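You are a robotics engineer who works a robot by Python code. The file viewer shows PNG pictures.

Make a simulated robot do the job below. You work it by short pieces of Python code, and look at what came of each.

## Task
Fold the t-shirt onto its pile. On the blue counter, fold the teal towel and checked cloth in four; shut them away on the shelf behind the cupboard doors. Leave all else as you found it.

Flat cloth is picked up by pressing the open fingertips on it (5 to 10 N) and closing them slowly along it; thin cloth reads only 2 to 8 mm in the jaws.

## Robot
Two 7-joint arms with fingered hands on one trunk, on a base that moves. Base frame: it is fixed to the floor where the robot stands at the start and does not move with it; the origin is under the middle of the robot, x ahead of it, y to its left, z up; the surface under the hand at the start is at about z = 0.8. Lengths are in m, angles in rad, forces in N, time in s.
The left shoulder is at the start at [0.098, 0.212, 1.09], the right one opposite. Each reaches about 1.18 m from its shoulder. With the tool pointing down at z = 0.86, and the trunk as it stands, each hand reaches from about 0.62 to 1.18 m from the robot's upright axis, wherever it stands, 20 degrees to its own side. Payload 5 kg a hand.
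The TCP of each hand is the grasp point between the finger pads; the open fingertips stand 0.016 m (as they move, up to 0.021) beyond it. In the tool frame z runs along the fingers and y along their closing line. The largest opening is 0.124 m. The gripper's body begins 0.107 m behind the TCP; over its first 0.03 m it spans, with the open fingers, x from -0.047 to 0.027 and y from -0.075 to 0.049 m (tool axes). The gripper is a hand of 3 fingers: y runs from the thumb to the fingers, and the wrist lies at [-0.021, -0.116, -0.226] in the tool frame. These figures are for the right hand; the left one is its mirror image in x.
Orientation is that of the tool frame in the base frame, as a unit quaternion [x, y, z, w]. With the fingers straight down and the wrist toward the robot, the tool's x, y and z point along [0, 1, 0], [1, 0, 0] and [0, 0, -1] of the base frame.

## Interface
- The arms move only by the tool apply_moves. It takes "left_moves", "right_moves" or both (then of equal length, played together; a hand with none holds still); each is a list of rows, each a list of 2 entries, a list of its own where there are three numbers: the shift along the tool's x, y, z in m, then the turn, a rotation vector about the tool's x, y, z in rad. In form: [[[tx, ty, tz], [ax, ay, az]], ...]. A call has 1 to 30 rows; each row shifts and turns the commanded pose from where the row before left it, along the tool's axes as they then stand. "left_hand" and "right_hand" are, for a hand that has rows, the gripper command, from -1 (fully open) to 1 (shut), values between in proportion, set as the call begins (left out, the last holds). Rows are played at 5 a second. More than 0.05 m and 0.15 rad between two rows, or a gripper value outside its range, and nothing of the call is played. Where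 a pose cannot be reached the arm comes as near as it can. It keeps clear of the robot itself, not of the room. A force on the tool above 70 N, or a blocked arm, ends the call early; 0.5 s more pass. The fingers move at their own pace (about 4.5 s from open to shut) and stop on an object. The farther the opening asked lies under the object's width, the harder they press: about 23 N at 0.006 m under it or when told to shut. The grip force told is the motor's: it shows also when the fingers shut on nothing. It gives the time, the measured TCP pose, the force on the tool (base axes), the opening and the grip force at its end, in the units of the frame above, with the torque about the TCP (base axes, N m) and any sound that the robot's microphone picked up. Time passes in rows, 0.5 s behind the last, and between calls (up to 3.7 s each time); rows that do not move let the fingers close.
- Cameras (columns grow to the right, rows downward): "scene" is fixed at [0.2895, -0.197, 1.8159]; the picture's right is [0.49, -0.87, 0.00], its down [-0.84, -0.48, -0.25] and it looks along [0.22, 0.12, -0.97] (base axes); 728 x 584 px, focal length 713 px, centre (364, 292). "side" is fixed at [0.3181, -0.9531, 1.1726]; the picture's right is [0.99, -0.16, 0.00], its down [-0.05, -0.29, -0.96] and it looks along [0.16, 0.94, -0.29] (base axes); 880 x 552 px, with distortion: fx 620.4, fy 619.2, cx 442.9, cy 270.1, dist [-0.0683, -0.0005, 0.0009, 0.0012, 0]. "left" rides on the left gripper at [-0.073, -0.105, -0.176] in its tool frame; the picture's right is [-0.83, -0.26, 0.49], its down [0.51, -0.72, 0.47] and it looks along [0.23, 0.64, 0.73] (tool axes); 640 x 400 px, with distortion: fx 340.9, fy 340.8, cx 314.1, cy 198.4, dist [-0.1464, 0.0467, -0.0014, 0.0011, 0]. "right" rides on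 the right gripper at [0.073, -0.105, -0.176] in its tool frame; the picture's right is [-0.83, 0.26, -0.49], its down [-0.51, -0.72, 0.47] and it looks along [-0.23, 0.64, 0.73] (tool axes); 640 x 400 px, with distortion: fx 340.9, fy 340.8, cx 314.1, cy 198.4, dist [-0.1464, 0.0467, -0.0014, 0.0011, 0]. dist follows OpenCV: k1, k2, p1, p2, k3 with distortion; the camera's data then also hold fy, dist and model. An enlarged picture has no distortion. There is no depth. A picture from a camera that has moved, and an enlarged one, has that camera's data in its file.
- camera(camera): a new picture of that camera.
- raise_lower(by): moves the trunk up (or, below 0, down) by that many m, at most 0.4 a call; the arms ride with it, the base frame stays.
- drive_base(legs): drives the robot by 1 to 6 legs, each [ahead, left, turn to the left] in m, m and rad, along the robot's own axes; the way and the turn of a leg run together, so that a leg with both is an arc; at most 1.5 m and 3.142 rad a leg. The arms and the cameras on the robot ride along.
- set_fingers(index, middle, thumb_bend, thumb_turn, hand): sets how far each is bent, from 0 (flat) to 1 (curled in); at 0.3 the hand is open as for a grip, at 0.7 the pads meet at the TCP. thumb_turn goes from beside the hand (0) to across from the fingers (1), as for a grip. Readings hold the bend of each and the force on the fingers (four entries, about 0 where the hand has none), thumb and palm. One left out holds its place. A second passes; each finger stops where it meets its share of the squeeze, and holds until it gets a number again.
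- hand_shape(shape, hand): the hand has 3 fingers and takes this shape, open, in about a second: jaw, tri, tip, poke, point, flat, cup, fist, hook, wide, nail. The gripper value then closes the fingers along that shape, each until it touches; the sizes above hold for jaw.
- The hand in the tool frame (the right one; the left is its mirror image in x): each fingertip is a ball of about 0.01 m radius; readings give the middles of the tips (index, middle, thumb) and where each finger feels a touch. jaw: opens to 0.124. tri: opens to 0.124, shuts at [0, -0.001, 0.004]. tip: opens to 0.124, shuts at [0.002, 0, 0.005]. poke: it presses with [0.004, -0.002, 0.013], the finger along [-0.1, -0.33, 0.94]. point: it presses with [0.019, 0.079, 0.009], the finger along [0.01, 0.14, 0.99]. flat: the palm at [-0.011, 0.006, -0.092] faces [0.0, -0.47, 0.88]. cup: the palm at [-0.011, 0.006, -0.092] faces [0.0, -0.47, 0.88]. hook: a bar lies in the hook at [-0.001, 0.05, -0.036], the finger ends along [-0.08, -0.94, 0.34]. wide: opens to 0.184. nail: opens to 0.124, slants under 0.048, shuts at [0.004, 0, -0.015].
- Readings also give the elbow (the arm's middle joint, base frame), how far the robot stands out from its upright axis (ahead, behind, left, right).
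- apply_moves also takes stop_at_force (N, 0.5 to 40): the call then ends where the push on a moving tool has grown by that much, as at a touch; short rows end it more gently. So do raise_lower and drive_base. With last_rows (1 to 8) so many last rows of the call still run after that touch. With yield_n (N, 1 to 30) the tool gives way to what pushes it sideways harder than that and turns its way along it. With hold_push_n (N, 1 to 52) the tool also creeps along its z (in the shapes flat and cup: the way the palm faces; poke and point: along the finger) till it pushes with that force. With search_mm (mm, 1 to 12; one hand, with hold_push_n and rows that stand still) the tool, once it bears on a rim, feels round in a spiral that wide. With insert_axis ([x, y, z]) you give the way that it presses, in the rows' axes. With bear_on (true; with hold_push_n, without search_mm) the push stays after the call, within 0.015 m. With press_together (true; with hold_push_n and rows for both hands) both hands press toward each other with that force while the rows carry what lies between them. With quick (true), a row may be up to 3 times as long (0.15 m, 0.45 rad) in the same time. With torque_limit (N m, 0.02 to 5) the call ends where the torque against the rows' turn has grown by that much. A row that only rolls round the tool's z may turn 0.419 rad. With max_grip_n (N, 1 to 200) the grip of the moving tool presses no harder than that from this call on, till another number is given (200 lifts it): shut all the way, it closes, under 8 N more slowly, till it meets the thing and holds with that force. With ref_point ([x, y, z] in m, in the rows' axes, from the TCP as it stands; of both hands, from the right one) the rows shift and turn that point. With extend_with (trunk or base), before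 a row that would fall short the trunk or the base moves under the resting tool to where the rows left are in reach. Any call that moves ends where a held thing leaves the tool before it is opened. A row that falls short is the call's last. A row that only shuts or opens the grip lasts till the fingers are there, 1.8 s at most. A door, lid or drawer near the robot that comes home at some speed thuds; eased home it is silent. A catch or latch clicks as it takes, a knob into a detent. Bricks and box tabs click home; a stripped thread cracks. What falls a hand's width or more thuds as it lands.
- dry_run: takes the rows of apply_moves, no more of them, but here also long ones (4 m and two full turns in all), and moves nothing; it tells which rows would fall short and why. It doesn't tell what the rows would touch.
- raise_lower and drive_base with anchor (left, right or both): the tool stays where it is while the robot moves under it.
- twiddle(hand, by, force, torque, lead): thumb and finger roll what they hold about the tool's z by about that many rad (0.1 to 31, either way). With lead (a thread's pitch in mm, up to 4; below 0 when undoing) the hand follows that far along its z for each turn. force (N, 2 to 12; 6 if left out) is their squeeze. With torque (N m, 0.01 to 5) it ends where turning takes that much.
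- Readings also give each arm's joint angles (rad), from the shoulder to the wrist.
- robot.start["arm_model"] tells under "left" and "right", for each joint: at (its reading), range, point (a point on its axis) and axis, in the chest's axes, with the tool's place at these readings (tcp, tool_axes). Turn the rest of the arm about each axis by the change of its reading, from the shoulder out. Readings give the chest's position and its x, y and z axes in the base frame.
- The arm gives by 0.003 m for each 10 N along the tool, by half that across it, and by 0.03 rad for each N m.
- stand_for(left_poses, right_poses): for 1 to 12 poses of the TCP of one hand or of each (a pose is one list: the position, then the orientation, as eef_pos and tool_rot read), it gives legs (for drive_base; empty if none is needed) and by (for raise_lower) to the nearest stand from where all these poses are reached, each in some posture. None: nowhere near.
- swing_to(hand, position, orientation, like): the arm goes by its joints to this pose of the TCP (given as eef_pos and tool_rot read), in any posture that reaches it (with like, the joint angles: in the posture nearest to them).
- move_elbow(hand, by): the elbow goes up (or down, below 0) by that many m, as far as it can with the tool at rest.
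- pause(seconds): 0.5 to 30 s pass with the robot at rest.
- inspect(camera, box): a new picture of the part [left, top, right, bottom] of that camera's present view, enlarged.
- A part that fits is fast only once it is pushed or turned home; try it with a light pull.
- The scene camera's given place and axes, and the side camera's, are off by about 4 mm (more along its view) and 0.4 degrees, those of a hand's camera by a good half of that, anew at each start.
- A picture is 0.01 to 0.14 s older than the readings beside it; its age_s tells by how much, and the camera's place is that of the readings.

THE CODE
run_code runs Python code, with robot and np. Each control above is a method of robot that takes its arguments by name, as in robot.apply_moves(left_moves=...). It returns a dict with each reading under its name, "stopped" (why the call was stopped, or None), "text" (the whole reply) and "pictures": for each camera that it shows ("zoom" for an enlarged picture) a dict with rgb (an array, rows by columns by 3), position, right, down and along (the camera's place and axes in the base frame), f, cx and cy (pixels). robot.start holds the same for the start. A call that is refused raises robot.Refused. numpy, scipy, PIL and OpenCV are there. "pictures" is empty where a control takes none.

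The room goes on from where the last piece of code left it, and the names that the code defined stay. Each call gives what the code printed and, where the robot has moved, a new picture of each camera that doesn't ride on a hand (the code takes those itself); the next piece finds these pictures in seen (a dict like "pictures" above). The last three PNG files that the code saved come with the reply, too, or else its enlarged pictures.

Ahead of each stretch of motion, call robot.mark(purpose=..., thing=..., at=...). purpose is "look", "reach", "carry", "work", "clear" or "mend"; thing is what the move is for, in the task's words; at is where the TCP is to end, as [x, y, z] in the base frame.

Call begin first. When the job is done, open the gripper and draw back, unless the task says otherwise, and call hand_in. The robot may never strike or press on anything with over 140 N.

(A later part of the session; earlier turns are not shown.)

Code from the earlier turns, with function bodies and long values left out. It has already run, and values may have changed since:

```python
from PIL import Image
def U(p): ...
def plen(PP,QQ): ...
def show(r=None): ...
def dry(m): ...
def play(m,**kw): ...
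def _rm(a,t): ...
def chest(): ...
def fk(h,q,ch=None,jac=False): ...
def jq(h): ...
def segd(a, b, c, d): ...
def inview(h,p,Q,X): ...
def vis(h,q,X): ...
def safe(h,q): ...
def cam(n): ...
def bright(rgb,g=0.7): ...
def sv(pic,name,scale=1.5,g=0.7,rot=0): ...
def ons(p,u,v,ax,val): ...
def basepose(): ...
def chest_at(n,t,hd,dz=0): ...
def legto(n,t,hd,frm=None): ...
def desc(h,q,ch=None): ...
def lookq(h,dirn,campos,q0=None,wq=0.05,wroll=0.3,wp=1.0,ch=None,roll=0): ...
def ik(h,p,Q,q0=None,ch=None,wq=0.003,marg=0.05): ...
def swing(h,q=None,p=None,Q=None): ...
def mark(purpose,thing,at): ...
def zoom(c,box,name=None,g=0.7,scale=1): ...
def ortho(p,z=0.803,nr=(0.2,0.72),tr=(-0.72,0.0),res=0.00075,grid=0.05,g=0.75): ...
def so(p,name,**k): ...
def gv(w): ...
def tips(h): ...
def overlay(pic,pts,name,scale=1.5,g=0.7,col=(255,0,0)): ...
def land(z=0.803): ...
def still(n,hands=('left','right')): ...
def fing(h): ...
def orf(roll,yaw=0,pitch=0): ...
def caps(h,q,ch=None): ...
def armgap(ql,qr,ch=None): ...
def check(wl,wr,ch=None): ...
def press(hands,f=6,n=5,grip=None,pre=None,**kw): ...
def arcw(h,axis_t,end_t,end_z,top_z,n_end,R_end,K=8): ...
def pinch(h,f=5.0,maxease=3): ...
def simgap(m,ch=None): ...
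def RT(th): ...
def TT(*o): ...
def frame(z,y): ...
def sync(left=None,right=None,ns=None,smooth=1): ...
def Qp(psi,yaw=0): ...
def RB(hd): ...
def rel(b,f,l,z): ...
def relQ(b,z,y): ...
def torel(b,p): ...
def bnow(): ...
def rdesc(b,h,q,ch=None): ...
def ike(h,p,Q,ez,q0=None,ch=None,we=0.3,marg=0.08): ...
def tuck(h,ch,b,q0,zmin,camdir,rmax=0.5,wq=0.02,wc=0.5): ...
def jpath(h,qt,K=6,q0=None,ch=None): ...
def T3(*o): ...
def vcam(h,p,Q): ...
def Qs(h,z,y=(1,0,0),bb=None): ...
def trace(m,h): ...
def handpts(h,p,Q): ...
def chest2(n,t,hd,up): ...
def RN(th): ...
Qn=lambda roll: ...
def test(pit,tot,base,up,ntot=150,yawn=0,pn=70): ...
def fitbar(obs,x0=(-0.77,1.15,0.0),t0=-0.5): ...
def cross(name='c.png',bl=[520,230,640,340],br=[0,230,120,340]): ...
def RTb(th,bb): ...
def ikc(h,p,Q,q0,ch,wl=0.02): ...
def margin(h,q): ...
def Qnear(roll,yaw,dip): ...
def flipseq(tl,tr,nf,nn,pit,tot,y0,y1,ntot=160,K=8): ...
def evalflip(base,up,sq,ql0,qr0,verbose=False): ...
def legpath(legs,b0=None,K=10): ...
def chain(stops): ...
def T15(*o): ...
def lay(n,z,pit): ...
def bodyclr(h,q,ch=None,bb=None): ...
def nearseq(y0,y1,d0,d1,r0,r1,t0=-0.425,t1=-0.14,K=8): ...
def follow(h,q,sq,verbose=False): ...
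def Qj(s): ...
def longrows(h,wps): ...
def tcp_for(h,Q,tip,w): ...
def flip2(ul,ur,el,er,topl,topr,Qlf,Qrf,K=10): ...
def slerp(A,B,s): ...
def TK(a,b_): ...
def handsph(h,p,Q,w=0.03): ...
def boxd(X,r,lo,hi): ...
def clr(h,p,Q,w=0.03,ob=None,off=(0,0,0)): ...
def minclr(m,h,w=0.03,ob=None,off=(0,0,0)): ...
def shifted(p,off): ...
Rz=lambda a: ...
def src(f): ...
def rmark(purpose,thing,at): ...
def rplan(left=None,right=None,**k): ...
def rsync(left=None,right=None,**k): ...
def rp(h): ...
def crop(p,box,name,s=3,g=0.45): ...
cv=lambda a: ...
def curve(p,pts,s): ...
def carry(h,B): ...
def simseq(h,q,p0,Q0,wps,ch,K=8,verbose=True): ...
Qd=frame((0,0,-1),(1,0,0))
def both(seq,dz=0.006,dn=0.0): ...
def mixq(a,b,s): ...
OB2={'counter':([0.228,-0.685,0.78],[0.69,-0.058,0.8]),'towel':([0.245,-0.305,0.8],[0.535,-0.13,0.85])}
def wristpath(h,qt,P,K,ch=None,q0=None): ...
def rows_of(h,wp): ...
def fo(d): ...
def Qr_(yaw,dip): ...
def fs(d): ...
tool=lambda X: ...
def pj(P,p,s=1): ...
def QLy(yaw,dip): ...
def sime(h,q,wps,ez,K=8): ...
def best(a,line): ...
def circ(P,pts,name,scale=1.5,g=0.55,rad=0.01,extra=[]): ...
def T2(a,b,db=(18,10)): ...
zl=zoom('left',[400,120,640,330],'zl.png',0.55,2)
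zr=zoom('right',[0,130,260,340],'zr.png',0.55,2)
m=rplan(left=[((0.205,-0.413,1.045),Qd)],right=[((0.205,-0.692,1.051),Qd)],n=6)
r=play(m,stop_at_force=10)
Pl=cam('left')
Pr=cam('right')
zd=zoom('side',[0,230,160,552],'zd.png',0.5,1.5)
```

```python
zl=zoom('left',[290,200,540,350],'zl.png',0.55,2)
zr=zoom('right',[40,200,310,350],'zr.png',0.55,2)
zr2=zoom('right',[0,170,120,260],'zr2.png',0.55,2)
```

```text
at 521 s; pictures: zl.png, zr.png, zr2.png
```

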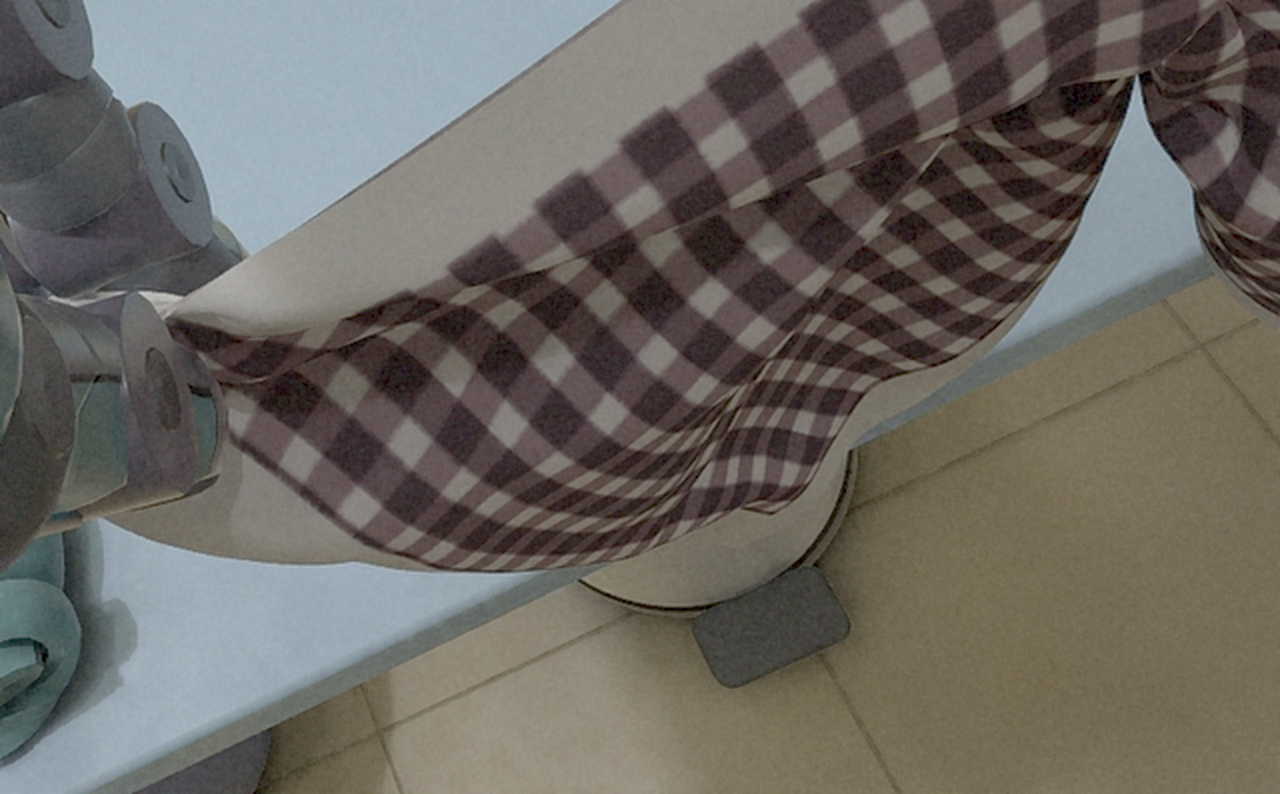

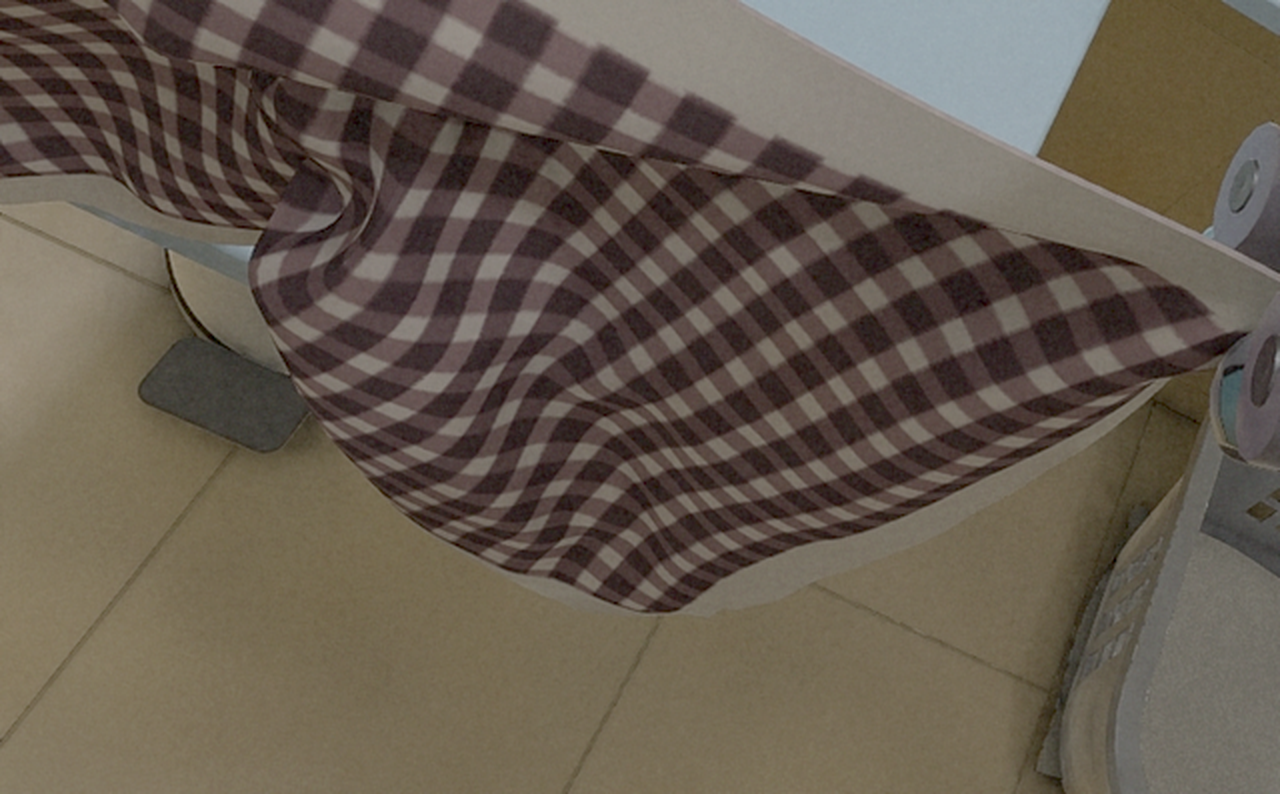

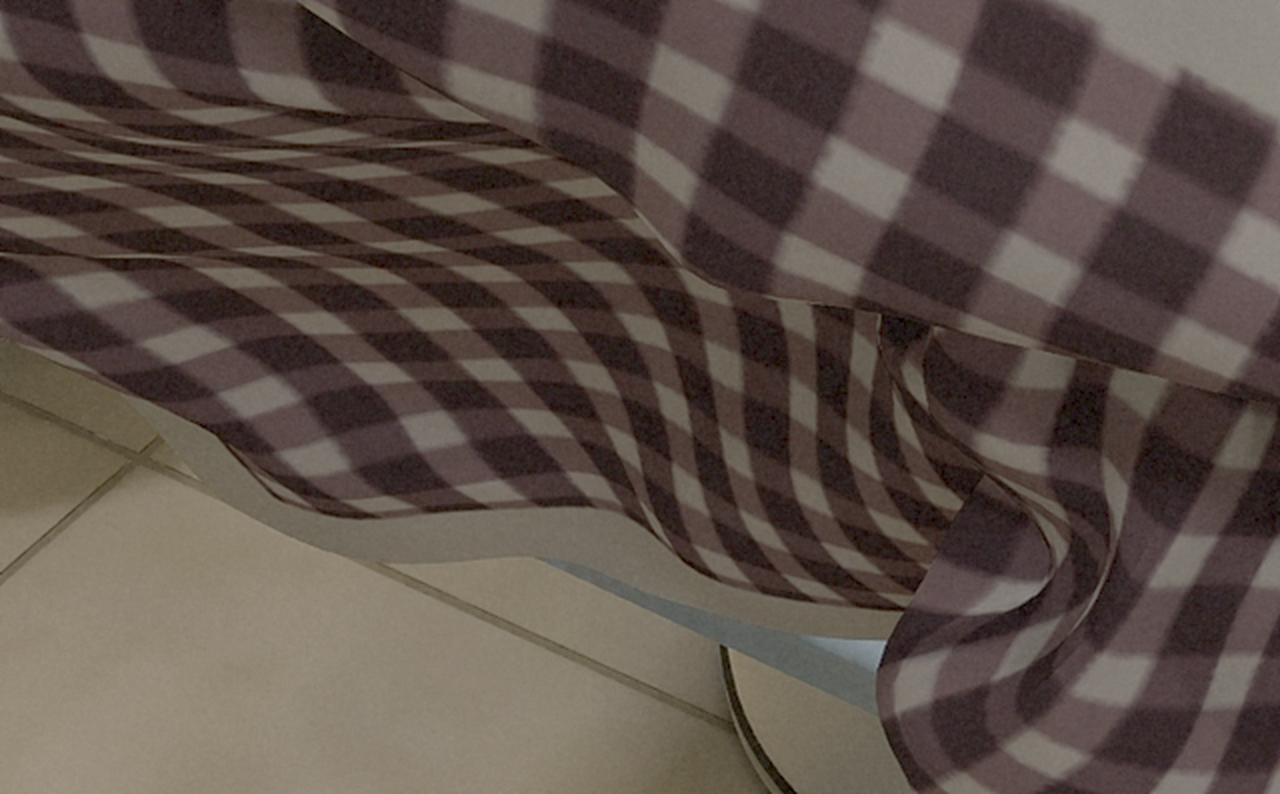

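```python
for z in (0.82,0.84):
    print(z,'L?',ons(zr2,130/2,405/2,2,z).round(3),[ons(zr2,a/2,b/2,2,z).round(3) for a,b in ((380,563),(540,557),(730,618),(878,640))],'A?',ons(zr,660/2,615/2,2,z).round(3),ons(zr,520/2,590/2,2,z).round(3),ons(zr,800/2,590/2,2,z).round(3))
    print('   left',[ons(zl,a/2,b/2,2,z).round(3) for a,b in ((800,520),(855,440),(960,375),(1040,290),(1135,90))])
tL,tR=-0.415,-0.690
seq=[(0.178,1.035,-12),(0.172,0.97,-12),(0.185,0.90,-8),(0.23,0.862,-5),(0.28,0.852,-5),(0.345,0.852,-5)]
L_,R_=both(seq)
m=rplan(left=L_,right=R_,step=0.018,smooth=0.03);print(len(m['left_moves']));r=dry(m)
print(minclr(m,'left',0.0,OB2),minclr(m,'right',0.0,OB2),simgap(m)[:2])
```

```text
0.82 L? [ 0.207 -0.432  0.82 ] [array([ 0.203, -0.464,  0.82 ]), array([ 0.211, -0.476,  0.82 ]), array([ 0.214, -0.498,  0.82 ]), array([ 0.22 , -0.513,  0.82 ])] A? [ 0.182 -0.642  0.82 ] [ 0.175 -0.61   0.82 ] [ 0.201 -0.67   0.82 ]
   left [array([ 0.209, -0.47 ,  0.82 ]), array([ 0.22, -0.49,  0.82]), array([ 0.222, -0.517,  0.82 ]), array([ 0.232, -0.542,  0.82 ]), array([ 0.263, -0.586,  0.82 ])]
0.84 L? [ 0.202 -0.441  0.84 ] [array([ 0.198, -0.472,  0.84 ]), array([ 0.206, -0.483,  0.84 ]), array([ 0.209, -0.504,  0.84 ]), array([ 0.214, -0.518,  0.84 ])] A? [ 0.178 -0.641  0.84 ] [ 0.171 -0.611  0.84 ] [ 0.196 -0.668  0.84 ]
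   left [array([ 0.204, -0.471,  0.84 ]), array([ 0.214, -0.49 ,  0.84 ]), array([ 0.216, -0.516,  0.84 ]), array([ 0.225, -0.54 ,  0.84 ]), array([ 0.255, -0.581,  0.84 ])]
23
every row is in reach
left fingertips at the last pose, as now bent (base frame): [[0.257, -0.484, 0.847], [0.26, -0.459, 0.847], [0.246, -0.47, 0.849]]
right fingertips at the last pose, as now bent (base frame): [[0.206, -0.736, 0.853], [0.2, -0.762, 0.853], [0.194, -0.745, 0.855]]
{'counter': 0.036, 'towel': 0.083} {'counter': 0.042, 'towel': 0.364} ((np.float64(0.079), 'cam', 'cam'), 4)
at 521 s; pictures: scene, side
```

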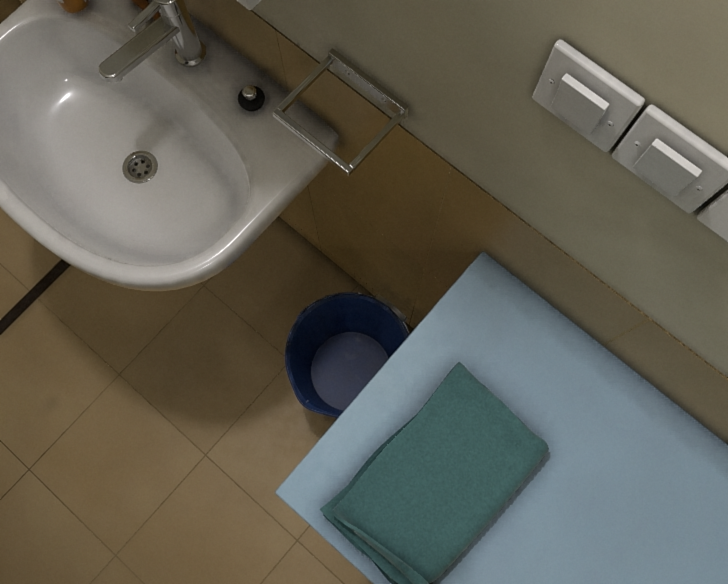

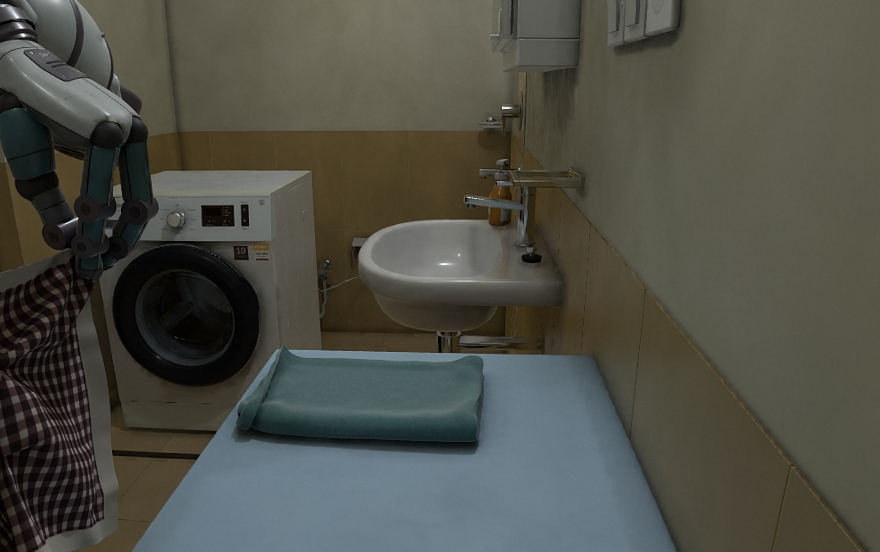

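```python
seq=[(0.168,1.04,-14),(0.160,0.98,-14),(0.18,0.905,-9),(0.225,0.864,-5),(0.27,0.852,-5),(0.305,0.852,-5)]
L_,R_=both(seq)
m=rplan(left=L_,right=R_,step=0.018,smooth=0.03);print(len(m['left_moves']));r=robot.dry_run(**m);print(r['text'][:200])
if r.get('every row is in reach') is not None or 'every row' in r['text']:
    rmark('work','checked cloth',L_[-1][0])
    r=play(m);show(r)
    Pl=cam('left');Pr=cam('right');sv(Pl,'l.png',2);sv(Pr,'r.png',2)
```

```text
22
every row is in reach
left fingertips at the last pose, as now bent (base frame): [[0.218, -0.476, 0.847], [0.221, -0.451, 0.848], [0.207, -0.463, 0.849]]
right fingertips at the last pose, as now ben
stopped: None | clock 525.7 | sound []
left room [ 0.3052 -0.4134  0.853 ] z-ax [-0.09  0.   -1.  ] y-ax [ 1.    0.01 -0.09] F [-0.3 -1.1 -0.5] w 0.0 gf 22.9 elb [-0.05 -0.03  1.07]
right room [ 0.3057 -0.6903  0.8587] z-ax [-0.09  0.   -1.  ] y-ax [ 1.   -0.   -0.09] F [1.3 2.3 1.2] w 0.0 gf 23.0 elb [ 0.07 -1.07  1.31]
base room [-0.3344 -0.5305] 4.9 chest [-0.3198 -0.531   1.3507] out [0.71, 0.26, 0.56, 0.66]
at 526 s; pictures: scene, side, l.png, r.png
```

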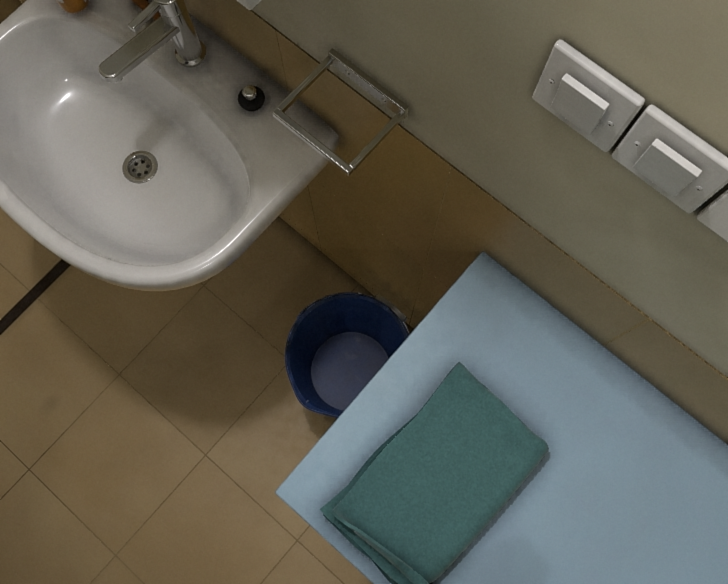

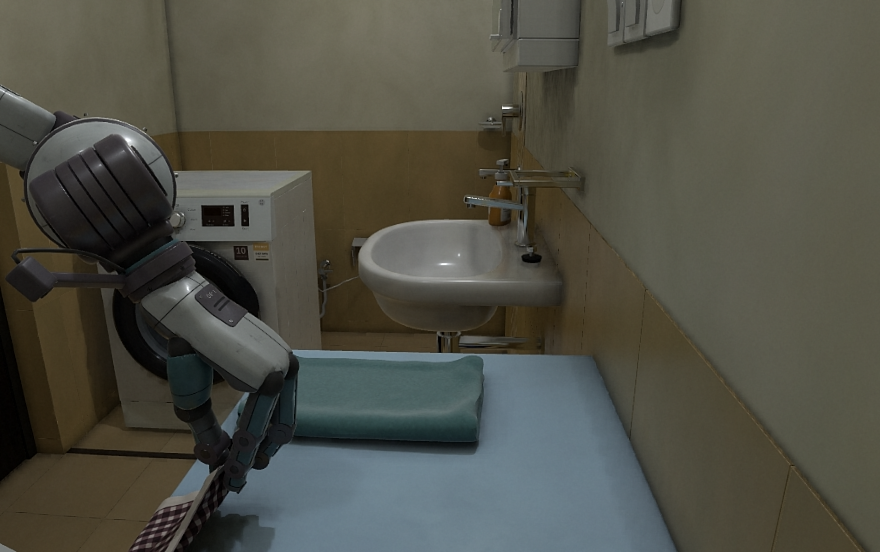

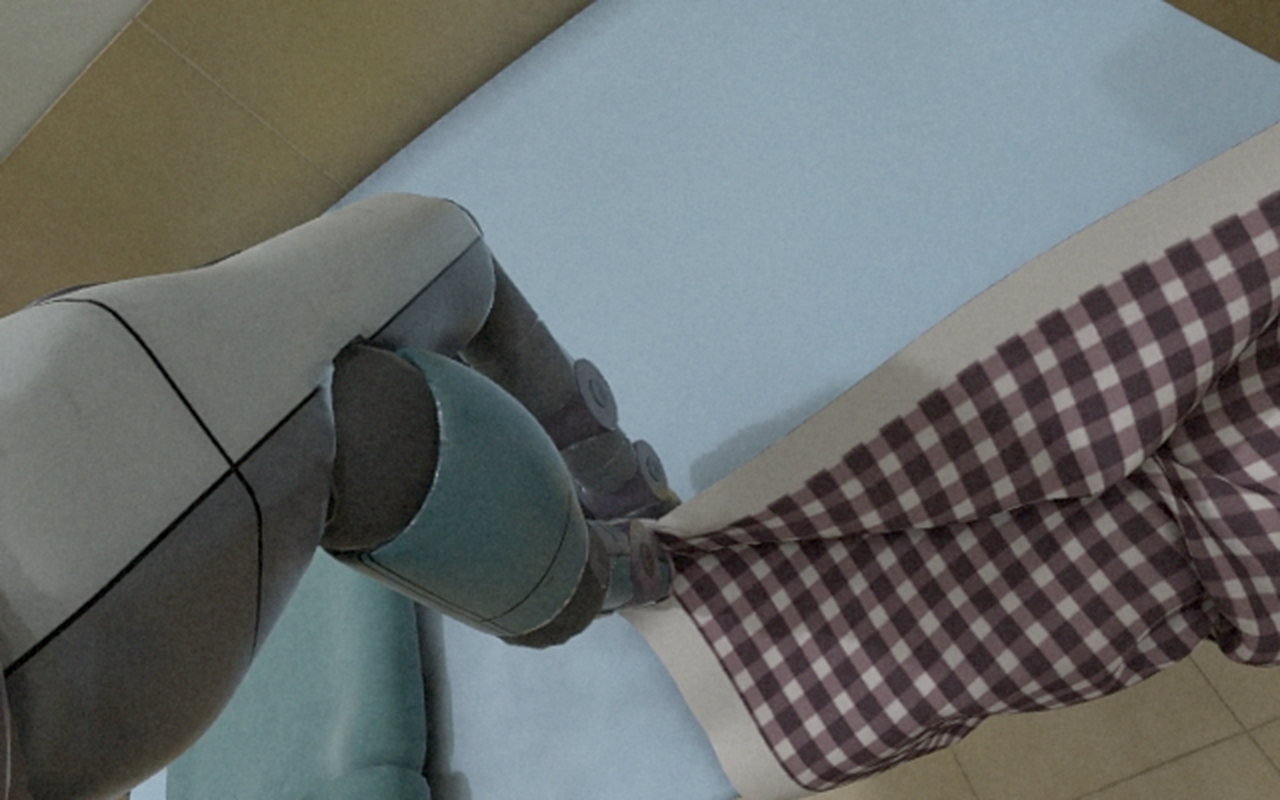

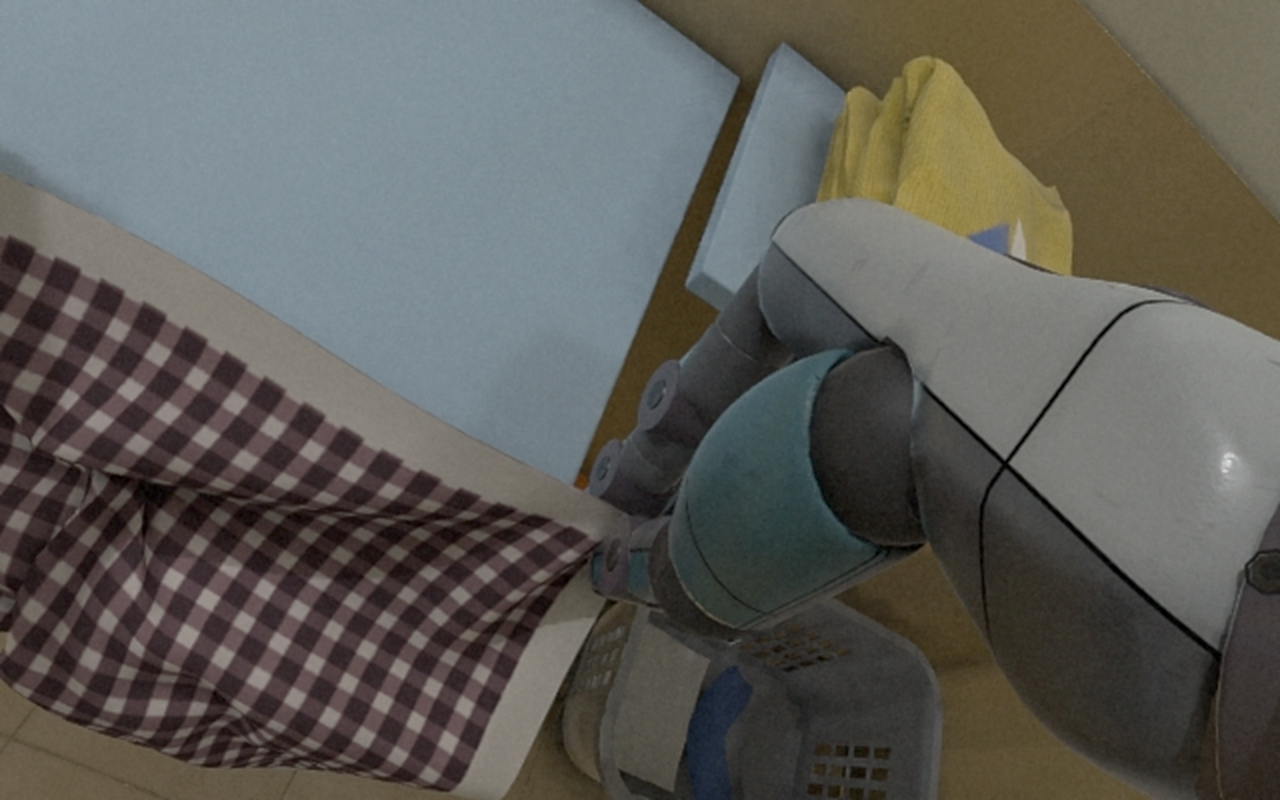

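```python
print(src(ortho))
print('left hem at edge',ons(Pl,738/2,798/2,2,0.80),'right hem at edge',ons(Pr,503/2,795/2,2,0.80))
a=ortho(Pl,z=0.81,nr=(0.15,0.40),tr=(-0.75,-0.35));b=ortho(Pr,z=0.81,nr=(0.15,0.40),tr=(-0.75,-0.35))
Image.fromarray(np.vstack([a,b])).save('o.png')
```

```text
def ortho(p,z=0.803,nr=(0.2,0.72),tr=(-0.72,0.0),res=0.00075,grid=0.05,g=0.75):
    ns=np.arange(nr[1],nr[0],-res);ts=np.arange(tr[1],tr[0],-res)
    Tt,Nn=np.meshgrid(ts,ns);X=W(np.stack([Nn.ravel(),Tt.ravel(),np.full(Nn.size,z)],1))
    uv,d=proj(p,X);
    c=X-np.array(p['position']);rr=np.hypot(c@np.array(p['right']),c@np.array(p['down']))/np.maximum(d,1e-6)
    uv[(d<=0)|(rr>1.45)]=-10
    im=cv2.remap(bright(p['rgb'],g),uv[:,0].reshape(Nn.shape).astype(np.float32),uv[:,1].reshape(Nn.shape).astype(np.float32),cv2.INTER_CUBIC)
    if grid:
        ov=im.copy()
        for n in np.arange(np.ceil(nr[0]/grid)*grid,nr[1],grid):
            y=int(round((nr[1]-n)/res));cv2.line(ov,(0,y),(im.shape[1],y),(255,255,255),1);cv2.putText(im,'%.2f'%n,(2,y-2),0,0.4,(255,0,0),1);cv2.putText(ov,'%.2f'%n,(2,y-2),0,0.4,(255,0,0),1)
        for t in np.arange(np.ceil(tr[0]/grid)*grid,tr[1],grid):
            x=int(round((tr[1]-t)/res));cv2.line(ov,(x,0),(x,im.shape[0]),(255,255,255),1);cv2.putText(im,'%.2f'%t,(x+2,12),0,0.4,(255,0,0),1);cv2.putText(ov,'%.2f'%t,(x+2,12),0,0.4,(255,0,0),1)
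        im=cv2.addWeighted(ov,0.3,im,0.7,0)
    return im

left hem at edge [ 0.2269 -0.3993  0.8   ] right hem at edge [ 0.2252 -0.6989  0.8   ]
at 526 s; pictures: o.png
```

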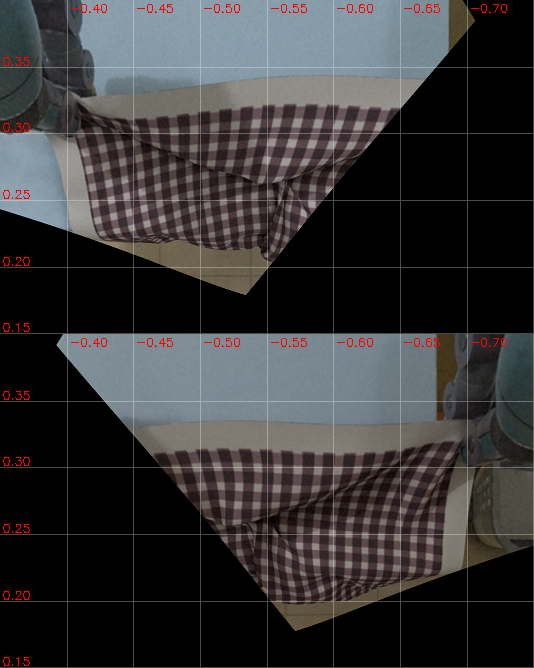

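```python
seq=[(0.34,0.858,-12),(0.375,0.875,-20)]
L_,R_=both(seq)
m=rplan(left=L_,right=R_,step=0.018,smooth=0.03);print(len(m['left_moves']));r=robot.dry_run(**m);print(r['text'][:100])
if 'every row' in r['text']:
    rmark('work','checked cloth',L_[-1][0])
    r=play(m);show(r)
    Pl=cam('left');Pr=cam('right');sv(Pl,'l.png',2);sv(Pr,'r.png',2)
    a=ortho(Pl,z=0.805,nr=(0.15,0.45),tr=(-0.75,-0.35),res=0.0005);b=ortho(Pr,z=0.805,nr=(0.15,0.45),tr=(-0.75,-0.35),res=0.0005)
    Image.fromarray(np.hstack([a,b])).save('o.png')
```

```text
7
every row is in reach
left fingertips at the last pose, as now bent (base frame): [[0.285, -0.491, 0
stopped: None | clock 531.6 | sound []
left room [ 0.3752 -0.4156  0.8752] z-ax [-0.33 -0.   -0.94] y-ax [ 0.94  0.   -0.33] F [-0.1 -1.7 -0.6] w 0.0 gf 22.9 elb [ 0.02 -0.09  1.1 ]
right room [ 0.3749 -0.6895  0.8809] z-ax [-0.33 -0.   -0.94] y-ax [ 0.94  0.   -0.33] F [2.2 2.  0.5] w 0.0 gf 22.8 elb [ 0.11 -1.02  1.34]
base room [-0.3344 -0.5304] 4.9 chest [-0.3197 -0.5311  1.3504] out [0.8, 0.26, 0.5, 0.62]
at 532 s; pictures: scene, side, l.png, r.png, o.png
```

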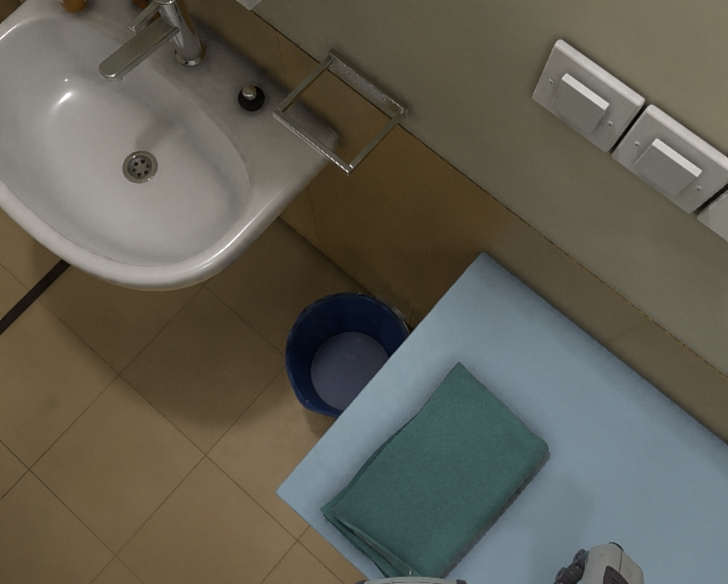

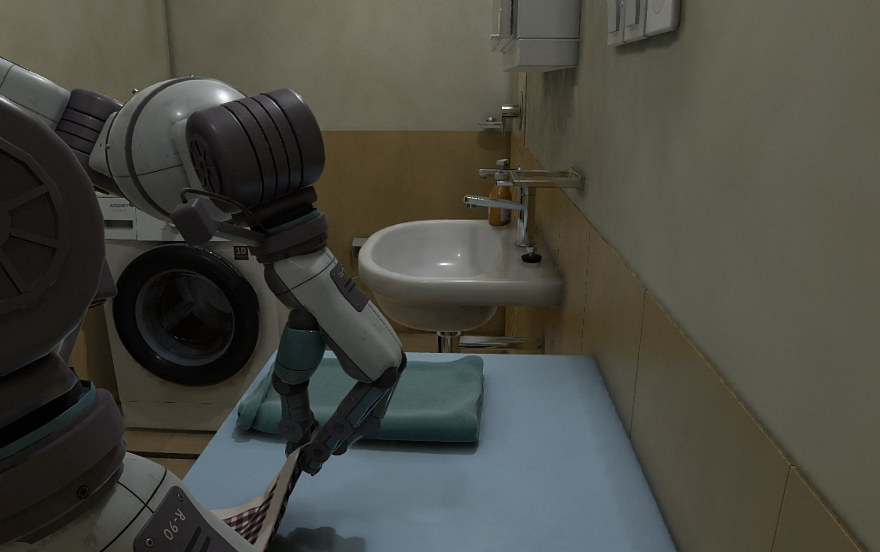

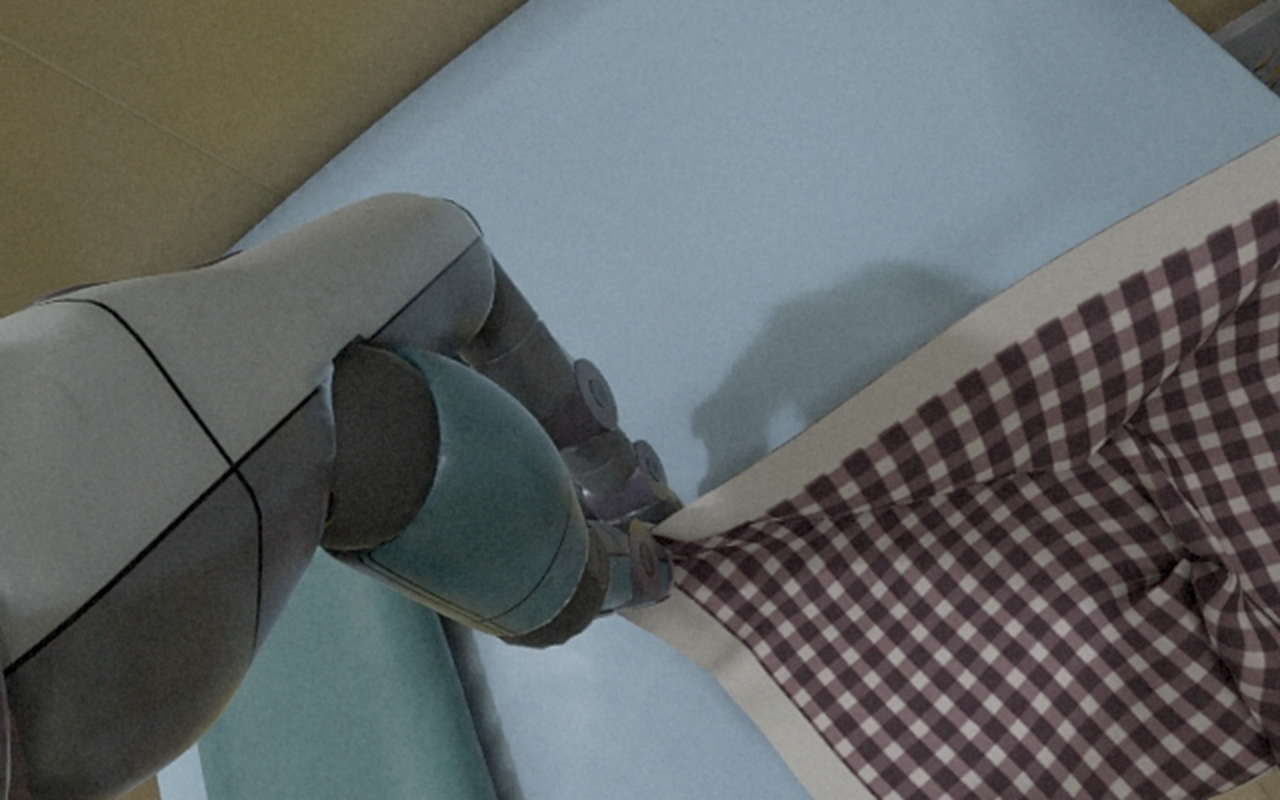

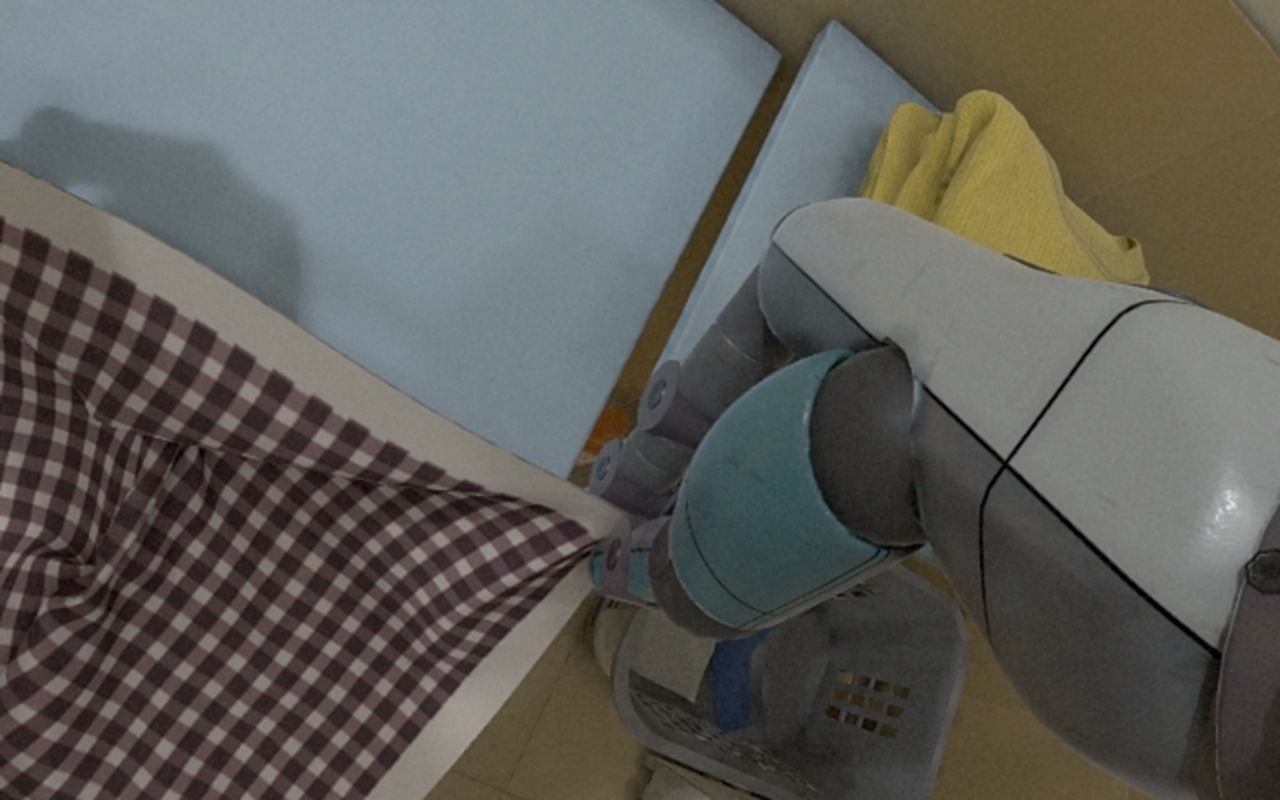

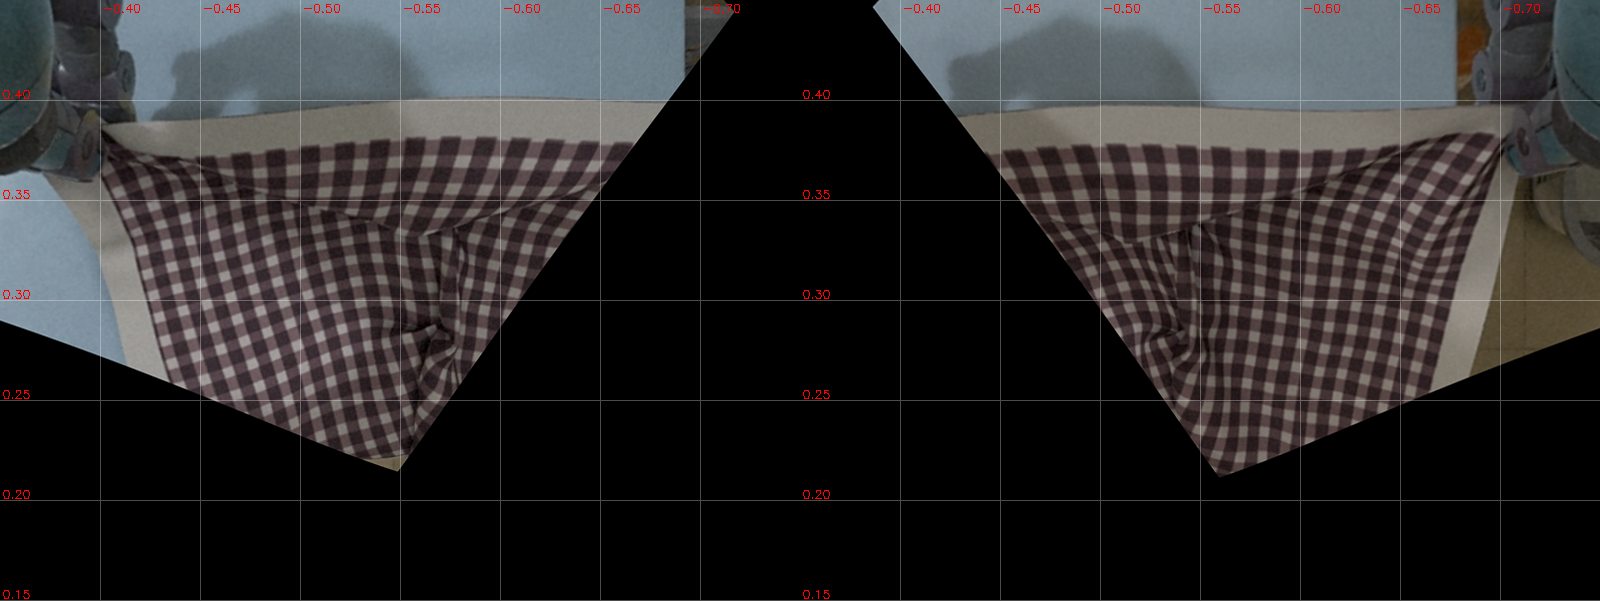

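```python
seq=[(0.402,0.895,-12),(0.414,0.918,-6),(0.38,0.912,-4),(0.345,0.895,-4),(0.318,0.878,-4)]
L_,R_=both(seq)
m=rplan(left=L_,right=R_,step=0.014,smooth=0.008);print(len(m['left_moves']));r=robot.dry_run(**m);print(r['text'][:100])
print(np.array([U(p) for p,Q in trace(m,'left')]).round(3)[:,[0,2]].tolist())
if 'every row' in r['text']:
    rmark('work','checked cloth',L_[-1][0])
    r=play(m);show(r)
    Pl=cam('left');Pr=cam('right');sv(Pl,'l.png',2);sv(Pr,'r.png',2)
    a=ortho(Pl,z=0.805,nr=(0.15,0.45),tr=(-0.75,-0.35),res=0.0005);b=ortho(Pr,z=0.809,nr=(0.15,0.45),tr=(-0.75,-0.35),res=0.0005)
    Image.fromarray(np.hstack([a,b])).save('o.png')
```

```text
15
every row is in reach
left fingertips at the last pose, as now bent (base frame): [[0.231, -0.479, 0
[[0.379, 0.878], [0.386, 0.883], [0.394, 0.889], [0.402, 0.896], [0.407, 0.904], [0.411, 0.913], [0.405, 0.916], [0.392, 0.914], [0.379, 0.911], [0.367, 0.906], [0.355, 0.9], [0.344, 0.894], [0.332, 0.887], [0.323, 0.881], [0.318, 0.878]]
stopped: None | clock 536.5 | sound []
left room [ 0.3176 -0.414   0.8783] z-ax [-0.07  0.   -1.  ] y-ax [ 1.   -0.   -0.07] F [-0.1 -1.1 -0.8] w 0.0 gf 23.3 elb [-0.04 -0.03  1.08]
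right room [ 0.3169 -0.6904  0.8846] z-ax [-0.08 -0.   -1.  ] y-ax [ 1.   -0.   -0.08] F [1.4 1.4 1. ] w 0.0 gf 22.9 elb [ 0.07 -1.07  1.33]
base room [-0.3344 -0.5305] 4.9 chest [-0.3202 -0.531   1.3507] out [0.72, 0.26, 0.56, 0.67]
at 537 s; pictures: scene, side, l.png, r.png, o.png
```

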